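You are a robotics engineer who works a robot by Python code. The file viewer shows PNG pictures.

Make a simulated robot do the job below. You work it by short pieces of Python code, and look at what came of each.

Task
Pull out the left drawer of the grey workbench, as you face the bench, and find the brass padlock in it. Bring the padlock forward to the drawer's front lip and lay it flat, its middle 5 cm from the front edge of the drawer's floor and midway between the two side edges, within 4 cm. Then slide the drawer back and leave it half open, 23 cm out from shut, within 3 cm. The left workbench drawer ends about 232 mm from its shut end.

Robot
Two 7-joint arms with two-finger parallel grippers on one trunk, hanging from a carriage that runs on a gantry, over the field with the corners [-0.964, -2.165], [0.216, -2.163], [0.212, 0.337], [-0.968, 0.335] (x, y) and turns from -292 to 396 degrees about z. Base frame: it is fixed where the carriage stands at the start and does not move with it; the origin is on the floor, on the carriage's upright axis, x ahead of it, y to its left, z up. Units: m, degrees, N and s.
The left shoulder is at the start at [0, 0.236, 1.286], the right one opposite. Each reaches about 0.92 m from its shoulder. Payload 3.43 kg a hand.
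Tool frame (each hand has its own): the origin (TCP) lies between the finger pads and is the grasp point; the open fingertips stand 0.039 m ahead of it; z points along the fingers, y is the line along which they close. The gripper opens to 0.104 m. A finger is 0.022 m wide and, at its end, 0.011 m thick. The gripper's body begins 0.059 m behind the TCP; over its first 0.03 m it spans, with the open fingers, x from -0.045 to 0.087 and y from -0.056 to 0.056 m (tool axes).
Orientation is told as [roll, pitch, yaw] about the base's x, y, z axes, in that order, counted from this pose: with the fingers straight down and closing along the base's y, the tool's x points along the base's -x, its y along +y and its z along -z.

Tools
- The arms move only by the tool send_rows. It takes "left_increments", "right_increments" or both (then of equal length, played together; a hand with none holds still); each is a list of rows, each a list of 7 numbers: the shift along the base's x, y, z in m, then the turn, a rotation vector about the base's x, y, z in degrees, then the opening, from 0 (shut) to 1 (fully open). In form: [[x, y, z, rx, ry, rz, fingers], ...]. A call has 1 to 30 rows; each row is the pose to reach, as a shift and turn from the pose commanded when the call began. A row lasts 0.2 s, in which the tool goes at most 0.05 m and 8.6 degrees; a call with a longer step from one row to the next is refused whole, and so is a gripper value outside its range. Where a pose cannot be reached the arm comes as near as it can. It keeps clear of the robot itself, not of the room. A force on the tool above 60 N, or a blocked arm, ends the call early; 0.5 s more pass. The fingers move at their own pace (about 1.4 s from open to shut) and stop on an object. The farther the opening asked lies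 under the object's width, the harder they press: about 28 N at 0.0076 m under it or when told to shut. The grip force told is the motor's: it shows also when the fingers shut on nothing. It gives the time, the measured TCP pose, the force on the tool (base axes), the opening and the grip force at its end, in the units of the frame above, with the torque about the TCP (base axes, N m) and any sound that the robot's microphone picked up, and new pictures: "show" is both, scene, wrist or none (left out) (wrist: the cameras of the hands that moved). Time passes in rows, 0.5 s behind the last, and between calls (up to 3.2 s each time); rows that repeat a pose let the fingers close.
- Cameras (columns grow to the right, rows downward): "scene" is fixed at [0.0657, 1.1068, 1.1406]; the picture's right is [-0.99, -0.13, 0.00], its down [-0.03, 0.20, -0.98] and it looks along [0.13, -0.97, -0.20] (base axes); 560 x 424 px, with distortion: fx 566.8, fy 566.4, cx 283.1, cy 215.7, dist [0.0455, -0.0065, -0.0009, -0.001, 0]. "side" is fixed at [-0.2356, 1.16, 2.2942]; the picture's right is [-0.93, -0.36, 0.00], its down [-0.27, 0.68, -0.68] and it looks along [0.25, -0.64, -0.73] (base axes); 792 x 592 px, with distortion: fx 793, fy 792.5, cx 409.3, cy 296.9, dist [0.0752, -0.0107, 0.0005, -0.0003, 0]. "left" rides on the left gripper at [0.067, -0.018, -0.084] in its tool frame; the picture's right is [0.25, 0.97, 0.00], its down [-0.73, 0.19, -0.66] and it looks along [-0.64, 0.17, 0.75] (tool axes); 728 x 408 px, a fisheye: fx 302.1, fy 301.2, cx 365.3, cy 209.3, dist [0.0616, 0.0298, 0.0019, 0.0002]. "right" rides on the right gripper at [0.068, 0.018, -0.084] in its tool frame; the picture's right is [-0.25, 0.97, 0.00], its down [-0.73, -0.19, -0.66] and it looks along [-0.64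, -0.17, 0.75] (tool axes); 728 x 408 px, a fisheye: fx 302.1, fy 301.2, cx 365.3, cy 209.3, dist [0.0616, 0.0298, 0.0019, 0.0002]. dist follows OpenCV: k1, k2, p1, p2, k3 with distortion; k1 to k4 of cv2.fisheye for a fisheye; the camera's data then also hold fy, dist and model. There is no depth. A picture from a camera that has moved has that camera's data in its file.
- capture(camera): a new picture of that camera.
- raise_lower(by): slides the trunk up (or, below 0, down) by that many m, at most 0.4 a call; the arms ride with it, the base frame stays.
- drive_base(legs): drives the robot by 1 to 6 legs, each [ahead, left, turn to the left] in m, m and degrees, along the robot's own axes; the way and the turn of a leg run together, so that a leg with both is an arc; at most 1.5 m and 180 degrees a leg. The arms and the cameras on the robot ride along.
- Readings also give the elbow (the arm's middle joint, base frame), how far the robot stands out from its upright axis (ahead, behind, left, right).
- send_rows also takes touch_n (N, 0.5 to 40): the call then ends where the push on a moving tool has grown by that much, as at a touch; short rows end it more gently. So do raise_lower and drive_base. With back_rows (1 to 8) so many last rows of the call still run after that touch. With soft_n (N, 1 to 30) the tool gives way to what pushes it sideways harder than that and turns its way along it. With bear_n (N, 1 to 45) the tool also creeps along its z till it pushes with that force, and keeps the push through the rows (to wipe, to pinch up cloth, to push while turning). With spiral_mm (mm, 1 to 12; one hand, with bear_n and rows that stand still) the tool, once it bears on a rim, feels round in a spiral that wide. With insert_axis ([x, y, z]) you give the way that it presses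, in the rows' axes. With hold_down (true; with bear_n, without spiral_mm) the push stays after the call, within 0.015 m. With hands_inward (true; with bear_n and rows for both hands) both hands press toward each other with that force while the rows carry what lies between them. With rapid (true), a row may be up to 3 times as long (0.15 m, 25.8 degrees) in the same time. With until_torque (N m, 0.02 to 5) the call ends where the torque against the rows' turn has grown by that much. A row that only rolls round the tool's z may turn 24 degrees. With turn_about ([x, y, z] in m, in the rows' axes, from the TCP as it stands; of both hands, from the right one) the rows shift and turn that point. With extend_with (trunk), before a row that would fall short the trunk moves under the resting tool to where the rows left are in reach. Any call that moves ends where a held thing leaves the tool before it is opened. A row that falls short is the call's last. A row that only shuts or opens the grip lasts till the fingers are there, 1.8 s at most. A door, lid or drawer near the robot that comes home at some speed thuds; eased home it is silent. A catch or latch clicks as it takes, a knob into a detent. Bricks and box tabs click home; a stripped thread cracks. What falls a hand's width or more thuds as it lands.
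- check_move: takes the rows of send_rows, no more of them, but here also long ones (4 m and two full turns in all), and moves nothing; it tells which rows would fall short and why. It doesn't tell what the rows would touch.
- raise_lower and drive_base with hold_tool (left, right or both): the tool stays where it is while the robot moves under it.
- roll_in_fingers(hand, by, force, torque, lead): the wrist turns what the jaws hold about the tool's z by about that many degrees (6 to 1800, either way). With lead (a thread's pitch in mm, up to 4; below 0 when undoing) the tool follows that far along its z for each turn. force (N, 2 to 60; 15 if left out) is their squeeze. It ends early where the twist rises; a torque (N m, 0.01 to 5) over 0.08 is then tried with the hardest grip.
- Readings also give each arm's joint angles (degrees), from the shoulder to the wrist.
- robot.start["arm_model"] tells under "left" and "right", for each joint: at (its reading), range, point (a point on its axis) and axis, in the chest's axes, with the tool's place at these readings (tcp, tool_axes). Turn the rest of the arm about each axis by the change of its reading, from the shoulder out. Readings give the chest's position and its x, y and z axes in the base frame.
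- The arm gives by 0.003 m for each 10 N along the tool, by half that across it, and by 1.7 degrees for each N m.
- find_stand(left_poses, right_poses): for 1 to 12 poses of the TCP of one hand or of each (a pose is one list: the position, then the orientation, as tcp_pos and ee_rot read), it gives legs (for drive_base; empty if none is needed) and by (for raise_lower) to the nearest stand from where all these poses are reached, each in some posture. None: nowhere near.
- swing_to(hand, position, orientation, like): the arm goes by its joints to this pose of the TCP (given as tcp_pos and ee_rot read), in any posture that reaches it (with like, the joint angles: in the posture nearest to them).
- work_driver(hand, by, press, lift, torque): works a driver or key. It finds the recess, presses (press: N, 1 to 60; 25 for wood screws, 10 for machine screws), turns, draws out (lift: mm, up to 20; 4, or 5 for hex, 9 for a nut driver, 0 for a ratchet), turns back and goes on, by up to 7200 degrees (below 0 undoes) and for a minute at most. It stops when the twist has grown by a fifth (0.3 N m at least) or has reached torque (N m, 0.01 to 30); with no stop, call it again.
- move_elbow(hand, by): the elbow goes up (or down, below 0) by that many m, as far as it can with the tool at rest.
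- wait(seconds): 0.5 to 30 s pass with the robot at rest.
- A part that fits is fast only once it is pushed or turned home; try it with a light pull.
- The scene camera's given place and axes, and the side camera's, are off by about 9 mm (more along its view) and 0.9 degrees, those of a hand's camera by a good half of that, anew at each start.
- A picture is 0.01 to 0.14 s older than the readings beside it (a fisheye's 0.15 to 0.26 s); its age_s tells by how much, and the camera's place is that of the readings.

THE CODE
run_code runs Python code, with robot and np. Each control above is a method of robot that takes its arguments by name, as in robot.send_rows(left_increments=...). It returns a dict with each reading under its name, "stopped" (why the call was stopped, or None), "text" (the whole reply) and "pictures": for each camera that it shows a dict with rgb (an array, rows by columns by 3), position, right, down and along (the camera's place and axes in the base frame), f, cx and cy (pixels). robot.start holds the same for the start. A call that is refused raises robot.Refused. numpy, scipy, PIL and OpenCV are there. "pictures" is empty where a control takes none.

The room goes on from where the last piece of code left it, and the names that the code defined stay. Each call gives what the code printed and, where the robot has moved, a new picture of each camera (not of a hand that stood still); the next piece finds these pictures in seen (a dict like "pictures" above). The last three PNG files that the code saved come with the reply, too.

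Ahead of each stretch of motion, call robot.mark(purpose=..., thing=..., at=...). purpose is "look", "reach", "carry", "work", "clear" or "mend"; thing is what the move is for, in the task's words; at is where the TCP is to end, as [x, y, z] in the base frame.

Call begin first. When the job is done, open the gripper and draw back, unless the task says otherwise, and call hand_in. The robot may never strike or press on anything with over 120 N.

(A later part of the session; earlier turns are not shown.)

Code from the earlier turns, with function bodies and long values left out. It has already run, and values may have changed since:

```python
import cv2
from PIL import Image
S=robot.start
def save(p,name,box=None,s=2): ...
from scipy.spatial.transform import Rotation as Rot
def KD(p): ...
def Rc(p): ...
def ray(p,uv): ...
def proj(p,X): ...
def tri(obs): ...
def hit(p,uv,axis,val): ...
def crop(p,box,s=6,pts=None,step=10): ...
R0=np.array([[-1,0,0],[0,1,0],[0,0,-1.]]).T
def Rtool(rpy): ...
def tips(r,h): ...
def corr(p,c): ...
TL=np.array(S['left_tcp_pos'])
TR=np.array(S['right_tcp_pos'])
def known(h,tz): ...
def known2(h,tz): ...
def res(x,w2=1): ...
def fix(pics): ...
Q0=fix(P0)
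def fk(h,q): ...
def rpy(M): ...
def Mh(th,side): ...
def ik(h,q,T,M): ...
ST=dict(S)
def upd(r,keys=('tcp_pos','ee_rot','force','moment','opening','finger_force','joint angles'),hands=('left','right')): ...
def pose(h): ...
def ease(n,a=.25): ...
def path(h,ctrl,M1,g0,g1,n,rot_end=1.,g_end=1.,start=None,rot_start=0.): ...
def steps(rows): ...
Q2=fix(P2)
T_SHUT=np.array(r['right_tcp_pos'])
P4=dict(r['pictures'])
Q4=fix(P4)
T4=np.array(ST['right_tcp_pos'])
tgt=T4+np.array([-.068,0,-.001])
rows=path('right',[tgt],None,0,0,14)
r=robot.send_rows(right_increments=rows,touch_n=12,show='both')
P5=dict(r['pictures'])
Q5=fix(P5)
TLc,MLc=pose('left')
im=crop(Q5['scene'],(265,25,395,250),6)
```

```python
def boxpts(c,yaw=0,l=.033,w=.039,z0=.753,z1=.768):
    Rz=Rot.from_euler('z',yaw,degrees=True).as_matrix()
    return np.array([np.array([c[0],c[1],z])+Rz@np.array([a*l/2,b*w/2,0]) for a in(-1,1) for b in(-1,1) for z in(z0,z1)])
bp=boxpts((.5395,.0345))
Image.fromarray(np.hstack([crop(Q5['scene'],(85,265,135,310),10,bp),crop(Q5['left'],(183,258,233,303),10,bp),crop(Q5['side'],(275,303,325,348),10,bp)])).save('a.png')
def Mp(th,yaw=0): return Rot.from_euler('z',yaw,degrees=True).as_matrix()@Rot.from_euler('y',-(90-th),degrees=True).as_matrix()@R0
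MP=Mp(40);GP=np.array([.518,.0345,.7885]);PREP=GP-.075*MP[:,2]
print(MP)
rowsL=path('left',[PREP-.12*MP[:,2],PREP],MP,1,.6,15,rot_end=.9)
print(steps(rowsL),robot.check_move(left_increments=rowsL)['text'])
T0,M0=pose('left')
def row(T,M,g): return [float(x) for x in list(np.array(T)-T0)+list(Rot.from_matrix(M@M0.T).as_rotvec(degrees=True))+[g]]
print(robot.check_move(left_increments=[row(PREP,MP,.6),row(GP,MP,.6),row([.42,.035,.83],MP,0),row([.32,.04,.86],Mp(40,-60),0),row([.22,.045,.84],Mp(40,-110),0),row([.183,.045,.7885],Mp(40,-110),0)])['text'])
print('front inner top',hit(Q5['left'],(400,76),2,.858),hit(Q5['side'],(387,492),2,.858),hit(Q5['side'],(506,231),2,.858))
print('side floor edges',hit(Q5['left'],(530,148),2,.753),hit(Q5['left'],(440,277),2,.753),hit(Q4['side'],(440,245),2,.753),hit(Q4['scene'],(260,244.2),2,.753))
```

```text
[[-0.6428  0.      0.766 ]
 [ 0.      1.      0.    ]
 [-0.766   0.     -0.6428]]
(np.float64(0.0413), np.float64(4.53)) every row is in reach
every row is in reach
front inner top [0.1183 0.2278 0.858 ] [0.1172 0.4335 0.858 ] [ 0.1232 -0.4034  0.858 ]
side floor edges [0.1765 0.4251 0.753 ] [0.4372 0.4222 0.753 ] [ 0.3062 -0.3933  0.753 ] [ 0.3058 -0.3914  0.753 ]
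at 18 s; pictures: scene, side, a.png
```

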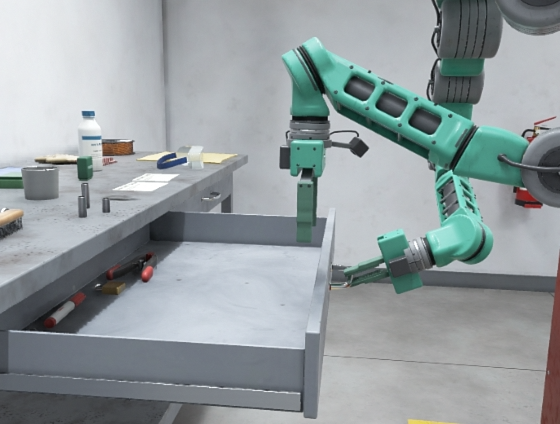

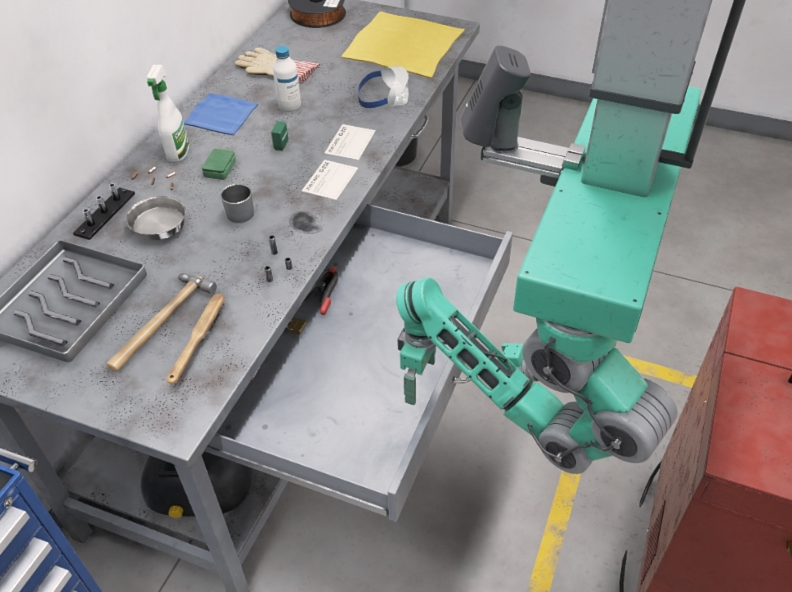

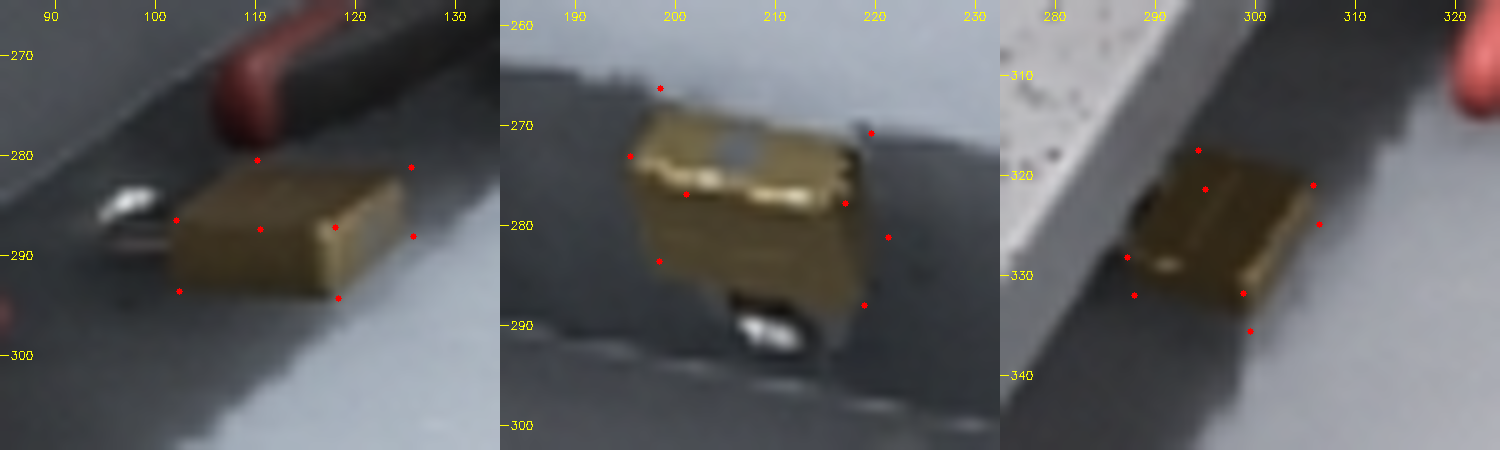

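```python
robot.mark(purpose='reach',thing='brass padlock',at=[float(x) for x in GP])
r=robot.send_rows(left_increments=rowsL,show='both');upd(r)
P6=dict(r['pictures']);P6['side']=robot.capture(camera='side')['pictures']['side'];Q6=fix(P6)
bp=boxpts((.541,.0345))
Image.fromarray(crop(Q6['left'],(220,20,480,220),5,np.vstack([bp,tips(r,'left')]))).save('a.png')
Image.fromarray(crop(Q6['scene'],(80,160,280,320),6,np.vstack([bp,tips(r,'left')]))).save('b.png')
```

```text
t 22.1 stopped: None
left {'tcp_pos': [0.4592, 0.035, 0.8367], 'ee_rot': [0.3, -50.0, -0.2], 'force': [-1.1, 1.0, -0.3], 'moment': [0.02, 0.01, 0.0], 'opening': 0.0626, 'finger_force': 0.1, 'joint angles': [-29.9, 9.0, 26.8, 53.3, -16.4, -55.5, 57.1]}
right {'tcp_pos': [0.0469, 0.0172, 0.8049], 'ee_rot': [-67.9, -0.5, 89.9], 'force': [3.6, 3.1, -6.2], 'moment': [0.31, 0.13, -0.17], 'opening': 0.0113, 'finger_force': 28.5, 'joint angles': [-87.0, -51.6, 27.1, 98.8, -39.6, -97.5, 43.8]}
{"left joints allow a turn about the tool's z of": [230.0, -110.0]}
at 22 s; pictures: scene, left, side, a.png, b.png
```

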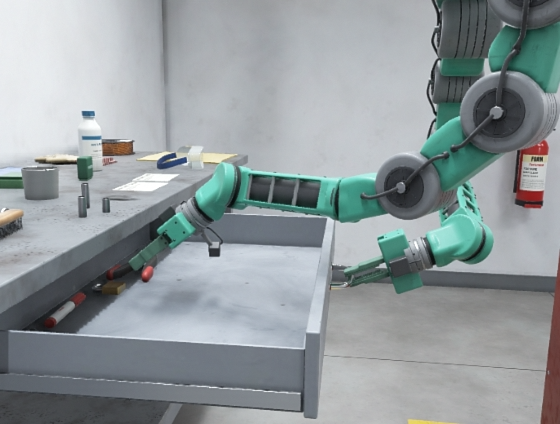

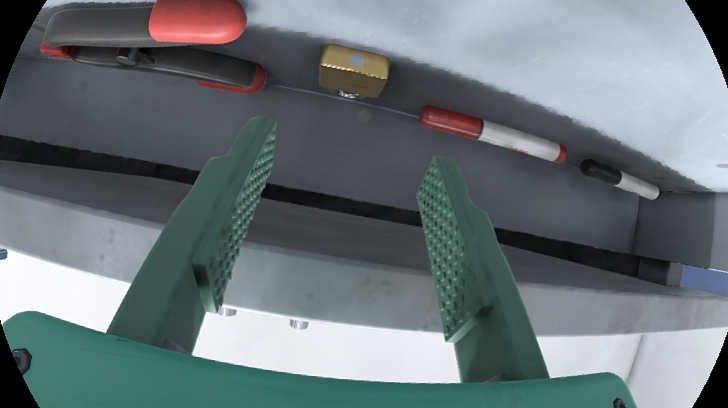

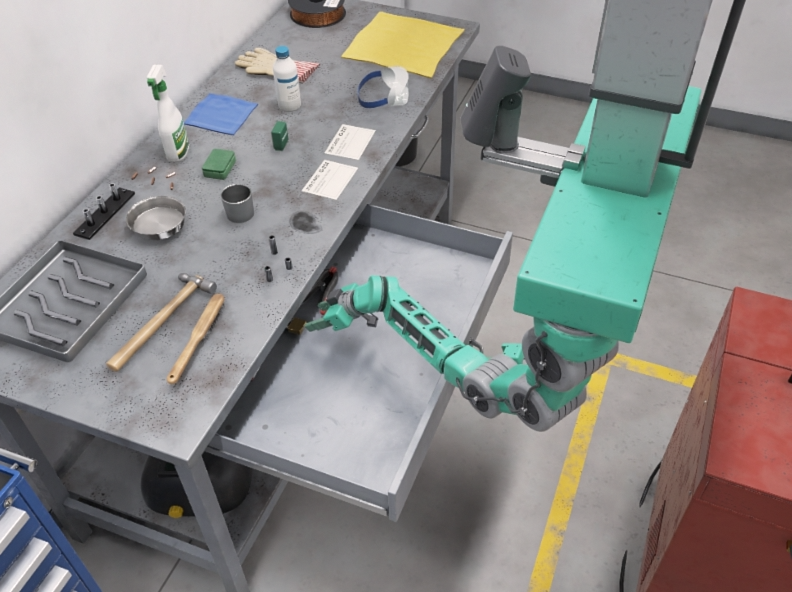

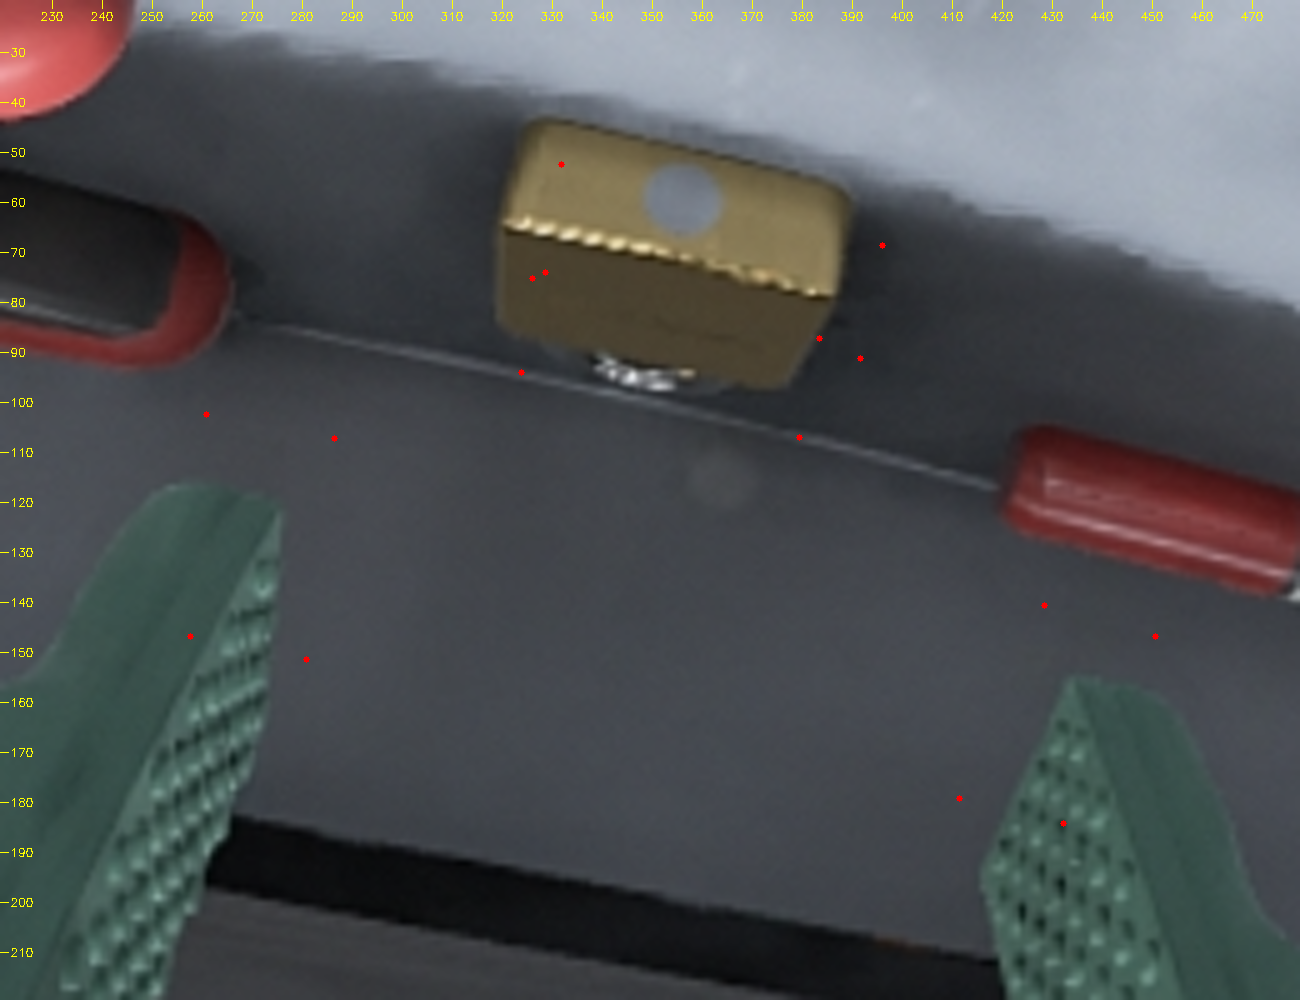

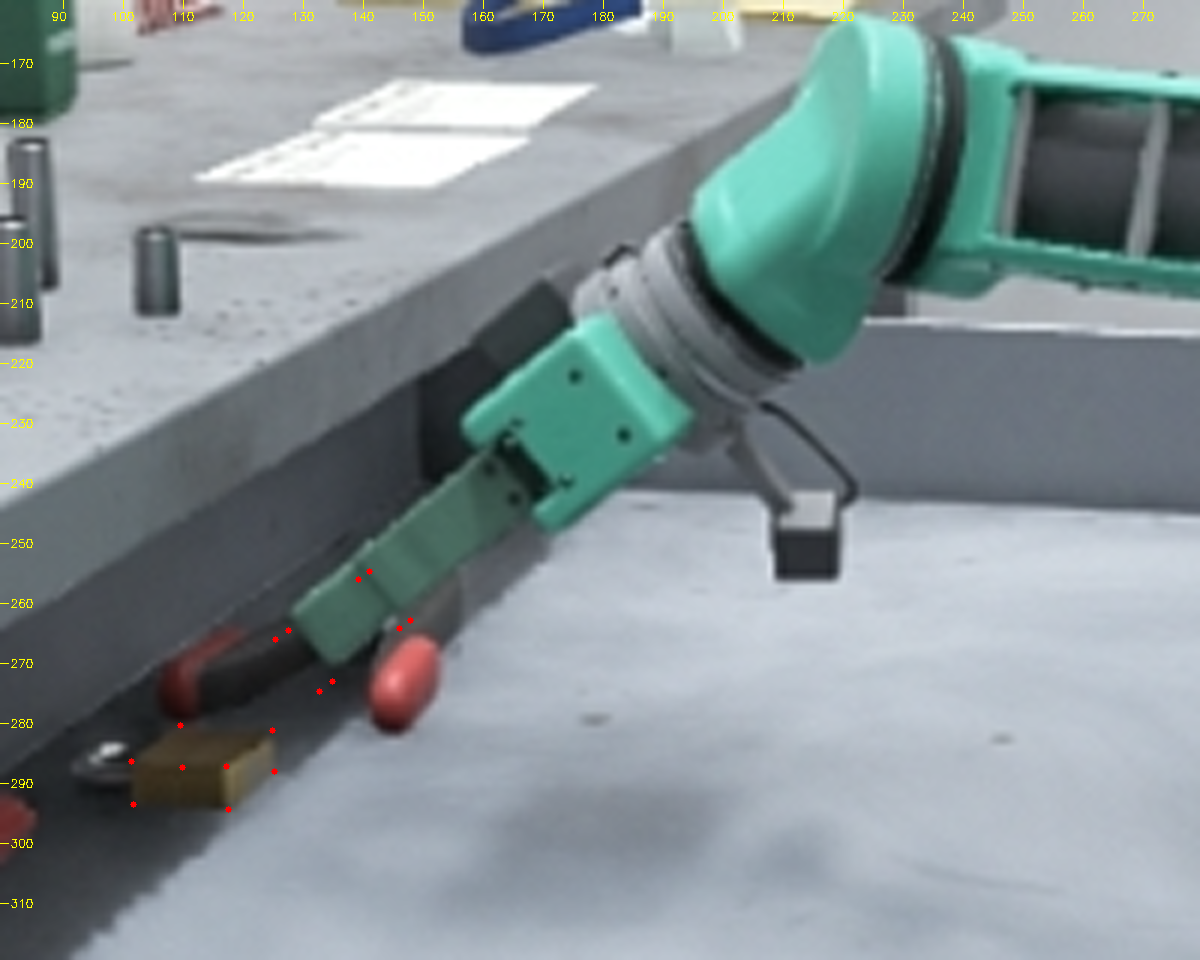

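```python
def intool(p,uv,T,M,axis,val):
    o,d=ray(p,uv);o=M.T@(o-T);d=M.T@d;return o+d*(val-o[axis])/d[axis]
TLc,MLc=pose('left')
print('open', [intool(Q0['left'],uv,TL,Rtool(S['left_ee_rot']),0,x) for uv,x in [((231,102.7),.011),((472.7,156.7),.011),((231,147),-.011),((454,191),-.011)]])
print('.0626',[intool(Q6['left'],uv,TLc,MLc,0,x) for uv,x in [((276.3,120.5),.011),((433.5,154.5),.011),((272,166),-.011),((415.5,193),-.011)]])
T2=np.array([0.446,0.0142,0.8352]);M2=Rtool([-68.1,.1,90.2])
print('R open',[intool(Q0['right'],uv,TR,Rtool(S['right_ee_rot']),0,x) for uv,x in [((241,152),.011),((482.5,96),.011),((261,187),-.011)]])
print('R .0419',[intool(Q2['right'],uv,T2,M2,0,x) for uv,x in [((298,147.5),.011),((410,122),.011),((317,189),-.011)]])
for nm,a,b in [('FL top',(117.3,287.3),(386.5,79)),('FR top',(124.7,281.8),(319.5,63.5)),('FL bot',(117.4,294.2),(391.5,58)),('BL top',(101.3,286.5),(377,98))]:
    print(nm,tri([(Q6['scene'],a),(Q6['left'],b)]),hit(Q6['left'],b,0,.5245 if nm[0]=='F' else .5575))
print('bench under edge',hit(Q6['left'],(340,258),0,.509),'top',hit(Q6['left'],(340,322),0,.509))
print('socket',hit(Q6['left'],(300,322),0,.595))
print('scene: finger low corner',hit(Q6['scene'],(135.5,270.5),1,.035+.041),'high',hit(Q6['scene'],(128,261.5),1,.035+.041),'block',hit(Q6['scene'],(157.5,217.5),1,.035+.02),'cam',hit(Q6['scene'],(214,256),1,.035-.01))
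```

```text
open [array([ 0.011 , -0.0534,  0.0339]), array([0.011 , 0.0536, 0.0354]), array([-0.011 , -0.0534,  0.0347]), array([-0.011 ,  0.0548,  0.0374])]
.0626 [array([ 0.011 , -0.0323,  0.0256]), array([0.011 , 0.0314, 0.0272]), array([-0.011 , -0.0324,  0.0265]), array([-0.011 ,  0.032 ,  0.0286])]
R open [array([ 0.011 , -0.0531,  0.0349]), array([0.011 , 0.0533, 0.0362]), array([-0.011 , -0.0541,  0.037 ])]
R .0419 [array([ 0.011 , -0.0214,  0.0231]), array([0.011 , 0.0225, 0.023 ]), array([-0.011 , -0.0215,  0.0242])]
FL top (array([0.5255, 0.0493, 0.7637]), [0.0027, 0.0027]) [0.5245 0.0497 0.7612]
FR top (array([0.5267, 0.0093, 0.7628]), [0.002, 0.002]) [0.5245 0.0097 0.7617]
FL bot (array([0.5256, 0.0498, 0.7493]), [0.0027, 0.0027]) [0.5245 0.0501 0.7468]
BL top (array([0.5585, 0.0507, 0.7643]), [0.0025, 0.0025]) [0.5575 0.0511 0.762 ]
bench under edge [0.509  0.0415 0.8656] top [0.509  0.0478 0.9002]
socket [0.595  0.0294 0.9412]
scene: finger low corner [0.4767 0.076  0.8119] high [0.491  0.076  0.8294] block [0.4365 0.055  0.9145] cam [0.3331 0.025  0.8333]
at 22 s; pictures: none, as the robot has not moved
```

```python
GP=np.array([.5272,.0305,.7756]);MP2=Mp(40,1.3)
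rows=path('left',[GP-.04*Mp(36)[:,2],GP],MP2,.6,.52,10)
robot.mark(purpose='reach',thing='brass padlock',at=[float(x) for x in GP])
r=robot.send_rows(left_increments=rows,touch_n=5,show='both');upd(r)
P7=dict(r['pictures']);Q7=fix(P7)
Image.fromarray(crop(Q7['left'],(220,60,480,260),5)).save('a.png')
Image.fromarray(crop(Q7['scene'],(70,190,230,320),7)).save('b.png')
```

```text
t 26.3 stopped: None
left {'tcp_pos': [0.5286, 0.0292, 0.7759], 'ee_rot': [-0.1, -50.2, 1.2], 'force': [-0.2, 0.0, 0.0], 'moment': [-0.01, -0.02, 0.01], 'opening': 0.0533, 'finger_force': 0.2, 'joint angles': [-27.2, 42.8, 2.1, 24.6, -35.7, -35.8, 68.8]}
right {'tcp_pos': [0.0469, 0.0172, 0.8049], 'ee_rot': [-67.9, -0.5, 89.9], 'force': [3.4, 2.7, -6.0], 'moment': [0.34, 0.12, -0.12], 'opening': 0.0113, 'finger_force': 28.1, 'joint angles': [-87.0, -51.6, 27.1, 98.8, -39.7, -97.5, 43.8]}
{"left joints allow a turn about the tool's z of": [250.0, -100.0]}
at 26 s; pictures: scene, left, side, a.png, b.png
```

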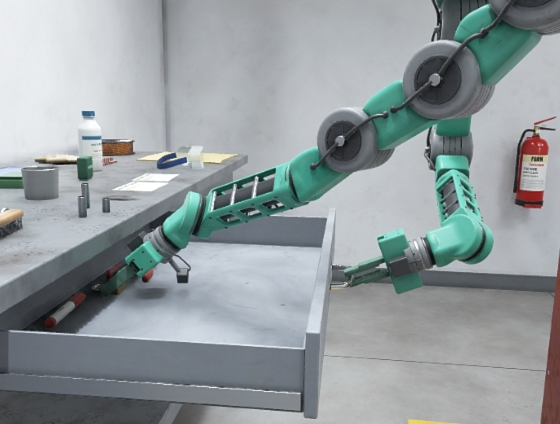

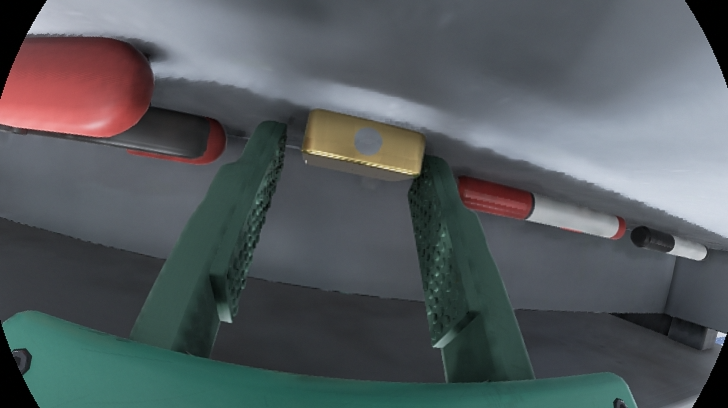

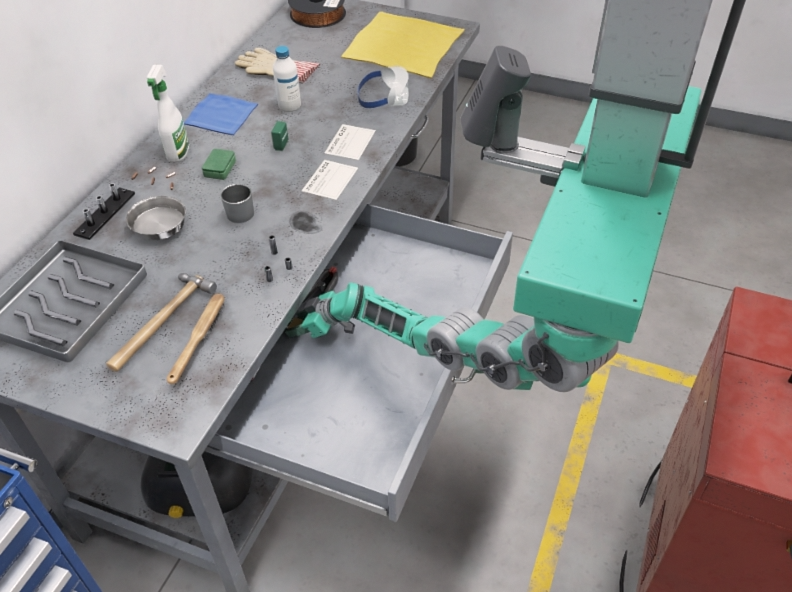

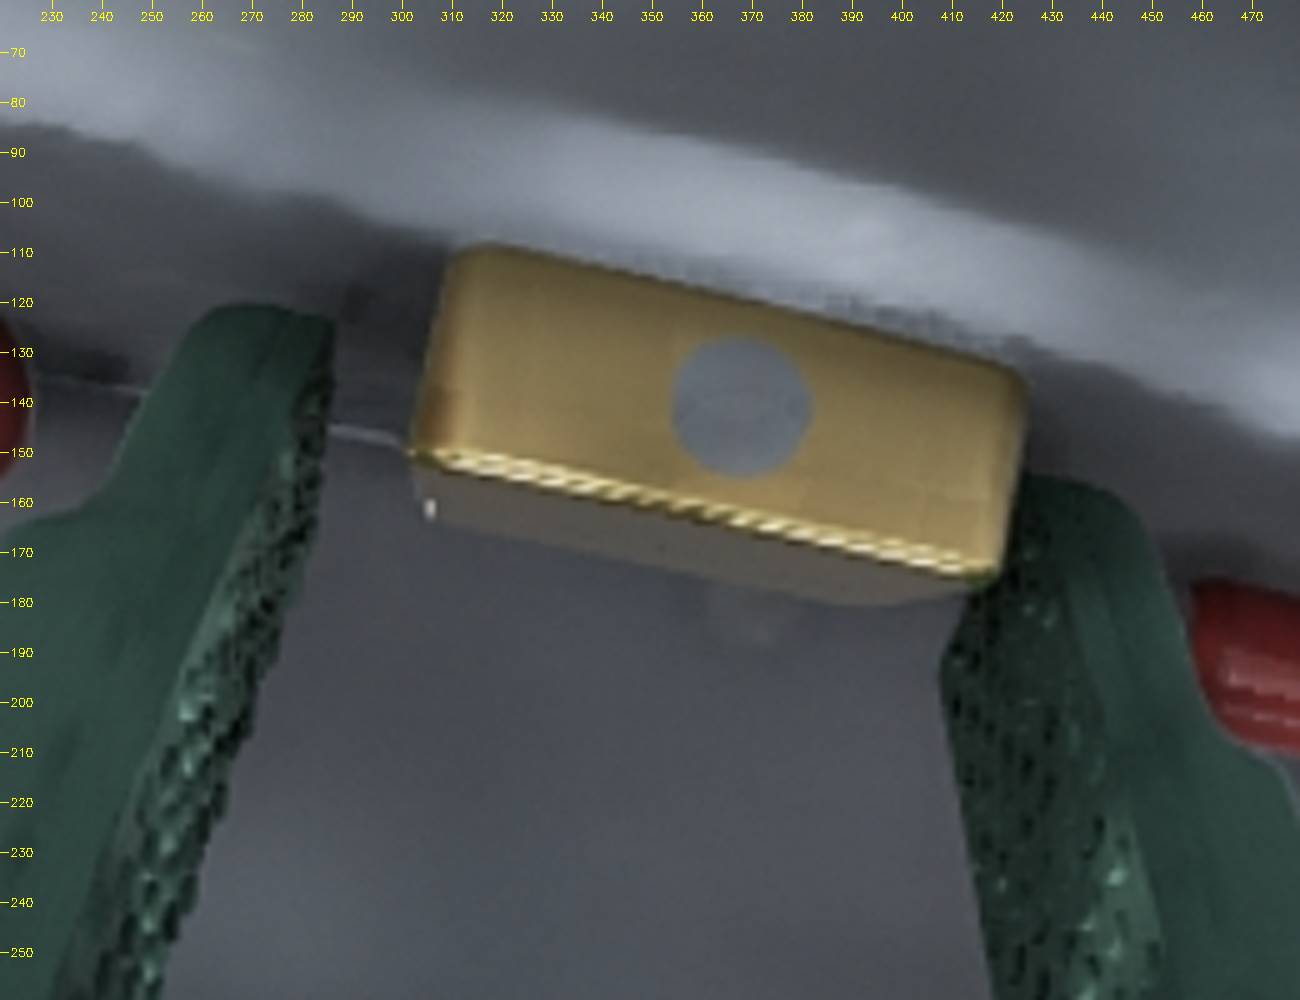

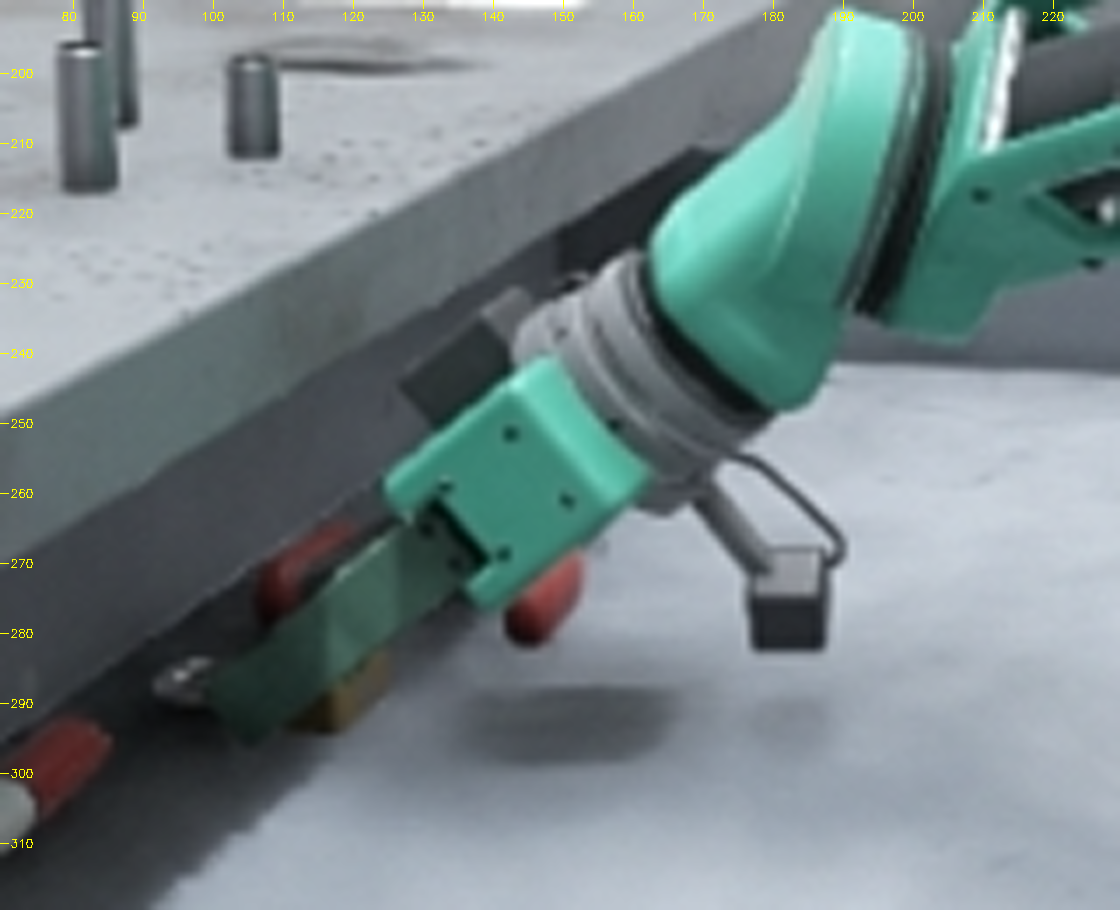

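```python
key,e=tri([(Q6['left'],(356.2,59.5)),(Q7['left'],(368,141))]);print('key hole',key,e)
TLc,MLc=pose('left')
lc=TLc+MLc@intool(Q7['left'],(286,123.5),TLc,MLc,0,.011);print('low corner',lc)
print(hit(Q7['left'],(372,120),0,key[0]),hit(Q7['left'],(364,163),0,key[0]),hit(Q7['left'],(305,130),0,key[0]+.002),hit(Q7['left'],(422.5,155),0,key[0]+.002))
if lc[2]<key[2]-.002:
    robot.mark(purpose='reach',thing='brass padlock',at=[float(x) for x in GP])
    r=robot.send_rows(left_increments=[[0,0,0,0,0,0,0.]],show='both');upd(r,hands=('left',))
    P8=dict(r['pictures']);Q8=fix(P8);T8,M8=pose('left')
    Image.fromarray(crop(Q8['left'],(220,60,480,260),4)).save('a.png')
    Image.fromarray(crop(Q8['scene'],(70,240,180,320),8)).save('b.png')
```

```text
key hole [0.5222 0.0302 0.7547] [0.0006, 0.0006]
low corner [0.5429 0.0017 0.7502]
[0.5222 0.0307 0.7473] [0.5222 0.0309 0.7618] [0.5242 0.0103 0.755 ] [0.5242 0.0506 0.7542]
t 27.6 stopped: None
left {'tcp_pos': [0.5293, 0.0281, 0.7765], 'ee_rot': [0.0, -50.0, 1.2], 'force': [1.0, -0.5, 2.0], 'moment': [0.01, -0.04, -0.02], 'opening': 0.0399, 'finger_force': 27.5, 'joint angles': [-27.2, 43.1, 2.1, 24.4, -35.4, -35.9, 68.5]}
{'left_mean force': [0.03, 0.04, 0.83], 'right_mean force': [2.87, 2.89, -5.36], "left joints allow a turn about the tool's z of": [250.0, -100.0]}
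at 28 s; pictures: scene, left, side, a.png, b.png
```

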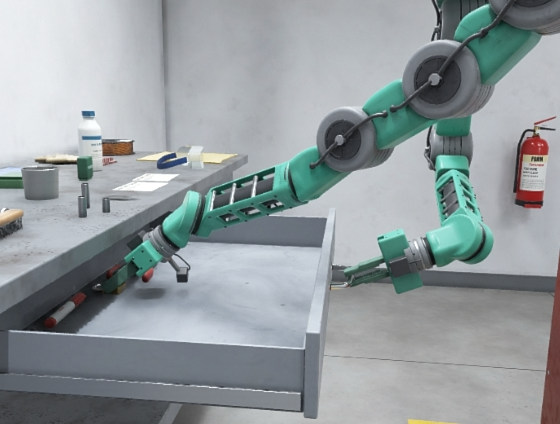

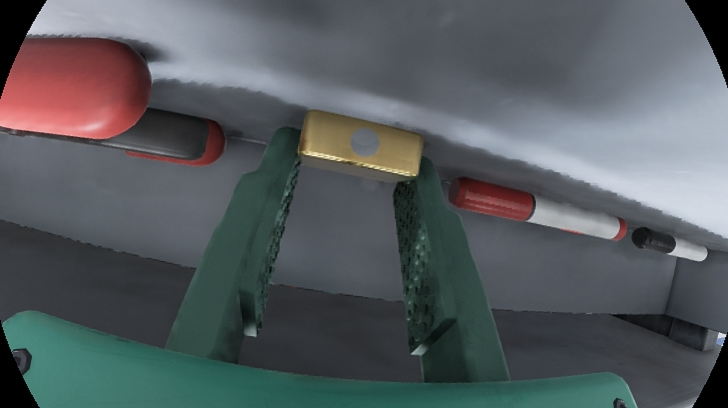

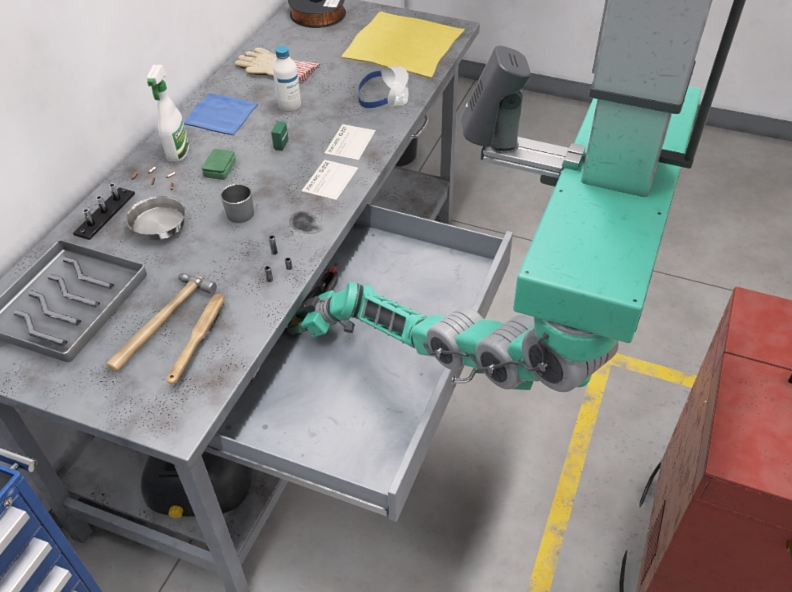

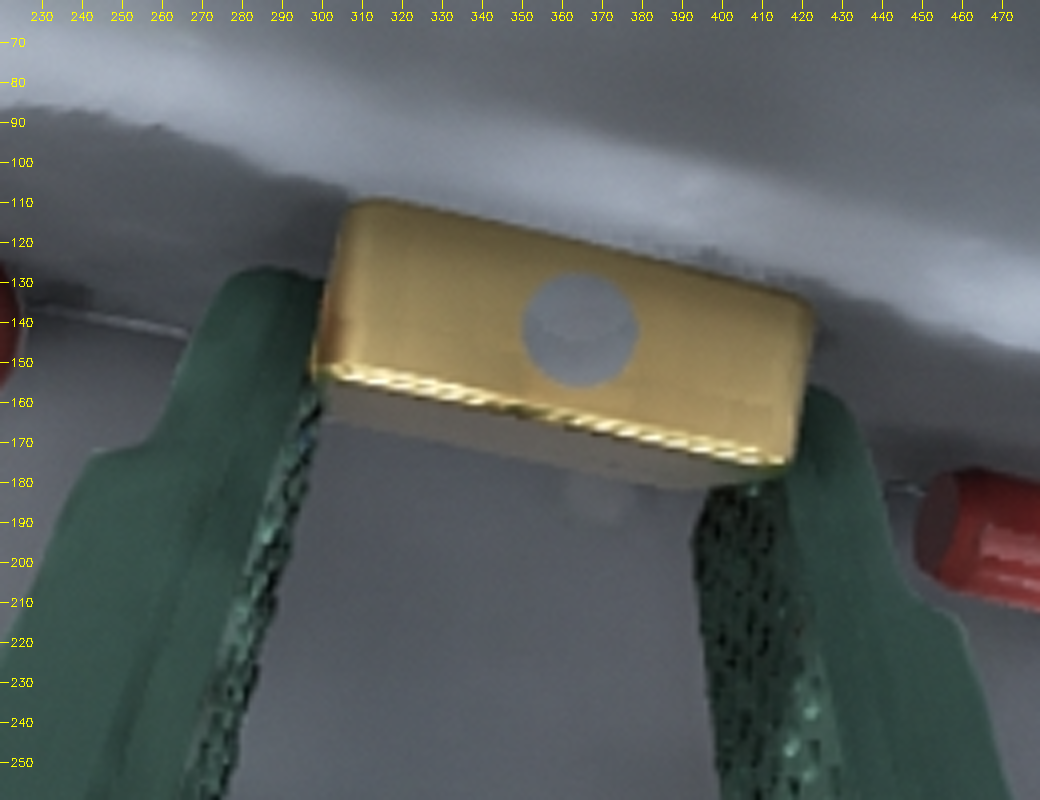

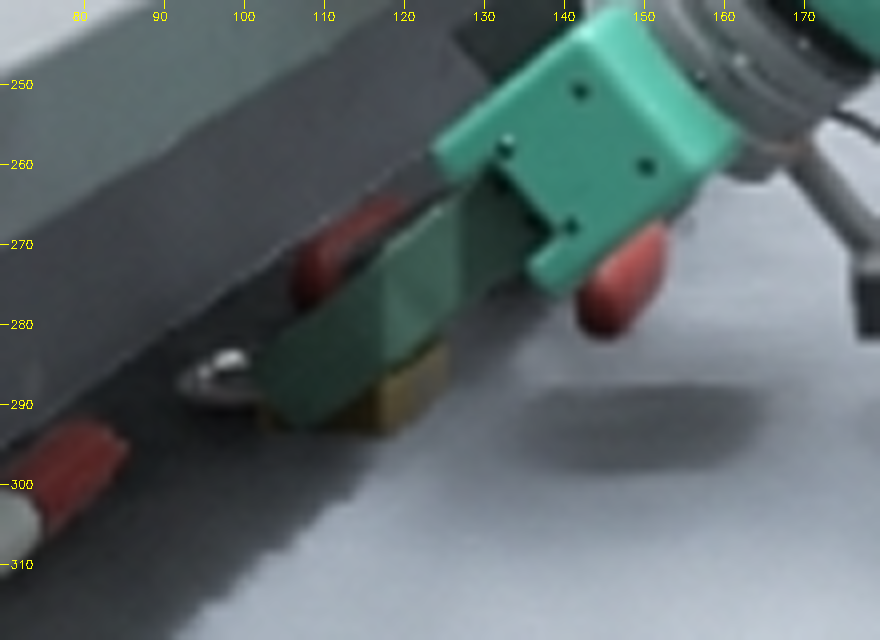

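```python
MPL=Mp(40,-110);hd=np.array([np.cos(np.radians(-110)),np.sin(np.radians(-110)),0])
TPL=np.array([.173,.015,.7765])-.016*hd;PREL=TPL+[.003,0,.018]
rowsC=path('left',[T8+[-.09,0,.05],[.23,.035,.85],PREL],MPL,0,0,25,rot_start=.17,rot_end=.93)
print(TPL,steps(rowsC),robot.check_move(left_increments=rowsC)['text'])
HP=np.array([[x,y,z] for x in(-.025,.025) for y in(-.056,.056) for z in(-.059,-.115)]+[[-.045,y,z] for y in(-.022,.022) for z in(-.068,-.085,-.103)]+[[x,y,z] for x,z in[(.083,-.087),(.095,-.101),(.075,-.117)] for y in(-.035,-.005)]+[[x,y,.027] for x in(-.011,.011) for y in(-.038,.038)]+[[.045*np.cos(a),.045*np.sin(a),z] for a in np.arange(8)*np.pi/4 for z in(-.19,-.24)])
def dbox(P,lo,hi): return np.linalg.norm(np.maximum(0,np.maximum(np.array(lo)-P,P-np.array(hi))),axis=1).min()
def clear(rows,T,M):
    q=np.array(ST['left_joint angles']);ch=np.array(ST['chest position'])
    for i,w in enumerate(rows):
        t=T+w[:3];m=Rot.from_rotvec(w[3:6],degrees=True).as_matrix()@M;Pw=t+HP@m.T;q,e=ik('left',q,t-ch,m);J=fk('left',q)[2]+ch
        fa=np.linspace(J[3],J[5],12)
        print(i,t.round(3),'bench %.3f wall %.3f floor %.3f forearm-wall %.3f'%(dbox(Pw,[.508,-2,.862],[2,2,.906]),dbox(Pw,[.1,-.42,.7],[.12,.44,.858]),Pw[:,2].min()-.747,dbox(fa,[.1,-.42,.7],[.12,.44,.858])),J[3].round(2))
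clear(rowsC+[list(TPL-T8)+rowsC[-1][3:]],T8,M8)
```

```text
[0.1785 0.03   0.7765] (np.float64(0.0208), np.float64(7.15)) every row is in reach
0 [0.528 0.028 0.777] bench 0.007 wall 0.199 floor 0.005 forearm-wall 0.165 [0.06 0.18 1.08]
1 [0.523 0.028 0.78 ] bench 0.009 wall 0.194 floor 0.007 forearm-wall 0.158 [0.05 0.19 1.07]
2 [0.514 0.028 0.784] bench 0.017 wall 0.187 floor 0.011 forearm-wall 0.149 [0.04 0.19 1.06]
3 [0.502 0.028 0.789] bench 0.028 wall 0.177 floor 0.017 forearm-wall 0.140 [0.02 0.2  1.04]
4 [0.487 0.028 0.795] bench 0.043 wall 0.165 floor 0.022 forearm-wall 0.132 [0.   0.2  1.03]
5 [0.47  0.029 0.801] bench 0.061 wall 0.151 floor 0.028 forearm-wall 0.124 [-0.02  0.21  1.02]
6 [0.451 0.029 0.806] bench 0.069 wall 0.138 floor 0.033 forearm-wall 0.116 [-0.04  0.23  1.01]
7 [0.432 0.029 0.811] bench 0.072 wall 0.129 floor 0.038 forearm-wall 0.114 [-0.06  0.24  1.  ]
8 [0.412 0.03  0.815] bench 0.079 wall 0.122 floor 0.043 forearm-wall 0.111 [-0.08  0.26  0.99]
9 [0.391 0.03  0.819] bench 0.090 wall 0.118 floor 0.046 forearm-wall 0.110 [-0.1   0.27  0.99]
10 [0.371 0.03  0.822] bench 0.105 wall 0.115 floor 0.049 forearm-wall 0.111 [-0.11  0.27  0.99]
11 [0.35  0.031 0.824] bench 0.121 wall 0.106 floor 0.051 forearm-wall 0.111 [-0.12  0.28  0.98]
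12 [0.33  0.031 0.826] bench 0.139 wall 0.095 floor 0.053 forearm-wall 0.111 [-0.13  0.28  0.98]
13 [0.31  0.031 0.826] bench 0.158 wall 0.086 floor 0.054 forearm-wall 0.111 [-0.14  0.29  0.98]
14 [0.29  0.032 0.826] bench 0.177 wall 0.079 floor 0.054 forearm-wall 0.111 [-0.14  0.29  0.98]
15 [0.272 0.032 0.825] bench 0.192 wall 0.070 floor 0.053 forearm-wall 0.110 [-0.14  0.29  0.98]
16 [0.254 0.032 0.824] bench 0.204 wall 0.063 floor 0.051 forearm-wall 0.109 [-0.14  0.29  0.98]
17 [0.237 0.032 0.821] bench 0.216 wall 0.058 floor 0.048 forearm-wall 0.107 [-0.14  0.29  0.98]
18 [0.222 0.032 0.817] bench 0.223 wall 0.050 floor 0.045 forearm-wall 0.105 [-0.13  0.29  0.98]
19 [0.209 0.031 0.813] bench 0.225 wall 0.041 floor 0.040 forearm-wall 0.103 [-0.13  0.29  0.98]
20 [0.198 0.031 0.808] bench 0.220 wall 0.034 floor 0.035 forearm-wall 0.101 [-0.12  0.28  0.98]
21 [0.19  0.031 0.803] bench 0.218 wall 0.025 floor 0.030 forearm-wall 0.098 [-0.12  0.28  0.98]
22 [0.185 0.03  0.798] bench 0.223 wall 0.020 floor 0.026 forearm-wall 0.094 [-0.12  0.28  0.98]
23 [0.182 0.03  0.796] bench 0.225 wall 0.017 floor 0.023 forearm-wall 0.091 [-0.12  0.29  0.98]
24 [0.181 0.03  0.794] bench 0.225 wall 0.016 floor 0.022 forearm-wall 0.090 [-0.12  0.29  0.98]
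25 [0.178 0.03  0.776] bench 0.226 wall 0.013 floor 0.004 forearm-wall 0.076 [-0.12  0.29  0.98]
at 28 s; pictures: scene, side
```

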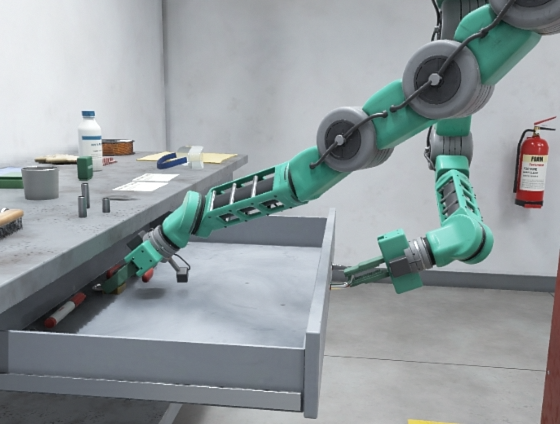

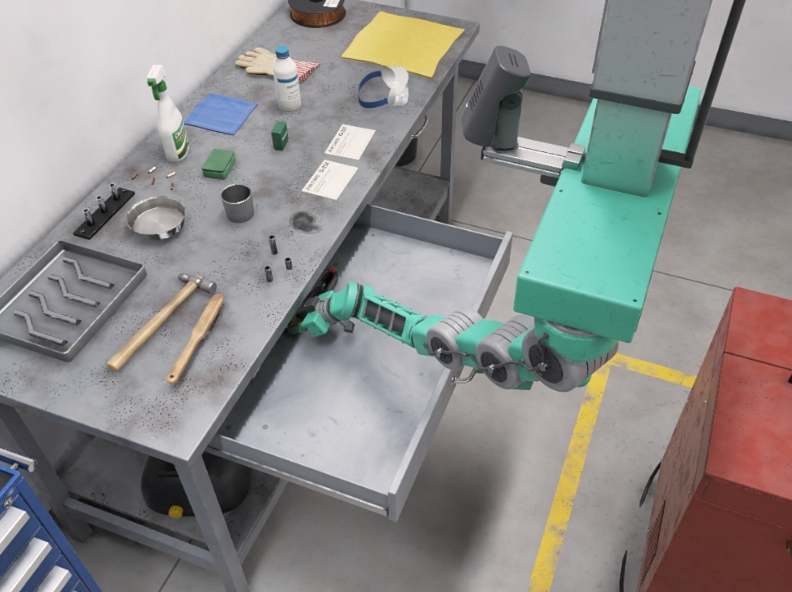

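```python
PREL=TPL+[.006,0,.016]
rowsC=path('left',[T8+[-.09,0,.05],[.23,.035,.845],PREL],MPL,0,0,24,rot_start=.17,rot_end=.93)
robot.mark(purpose='carry',thing='brass padlock',at=[float(x) for x in TPL])
r=robot.send_rows(left_increments=rowsC,show='both');upd(r)
P9=dict(r['pictures']);Q9=fix(P9)
Image.fromarray(crop(Q9['left'],(220,60,480,260),4)).save('a.png')
Image.fromarray(crop(Q9['scene'],(190,170,370,330),6)).save('b.png')
```

```text
t 33.0 stopped: None
left {'tcp_pos': [0.1821, 0.0308, 0.7913], 'ee_rot': [0.1, -50.0, -109.7], 'force': [0.9, 0.4, -0.5], 'moment': [0.05, -0.03, -0.03], 'opening': 0.0399, 'finger_force': 26.6, 'joint angles': [-15.4, -16.4, 34.7, 68.3, 86.0, -111.1, -59.3]}
right {'tcp_pos': [0.0469, 0.0172, 0.8049], 'ee_rot': [-67.9, -0.6, 89.9], 'force': [3.0, 2.2, -4.2], 'moment': [0.37, 0.11, -0.13], 'opening': 0.0113, 'finger_force': 27.6, 'joint angles': [-86.9, -51.6, 27.1, 98.8, -39.7, -97.5, 43.9]}
{"left joints allow a turn about the tool's z of": [110.0, -240.0]}
at 33 s; pictures: scene, left, side, a.png, b.png
```

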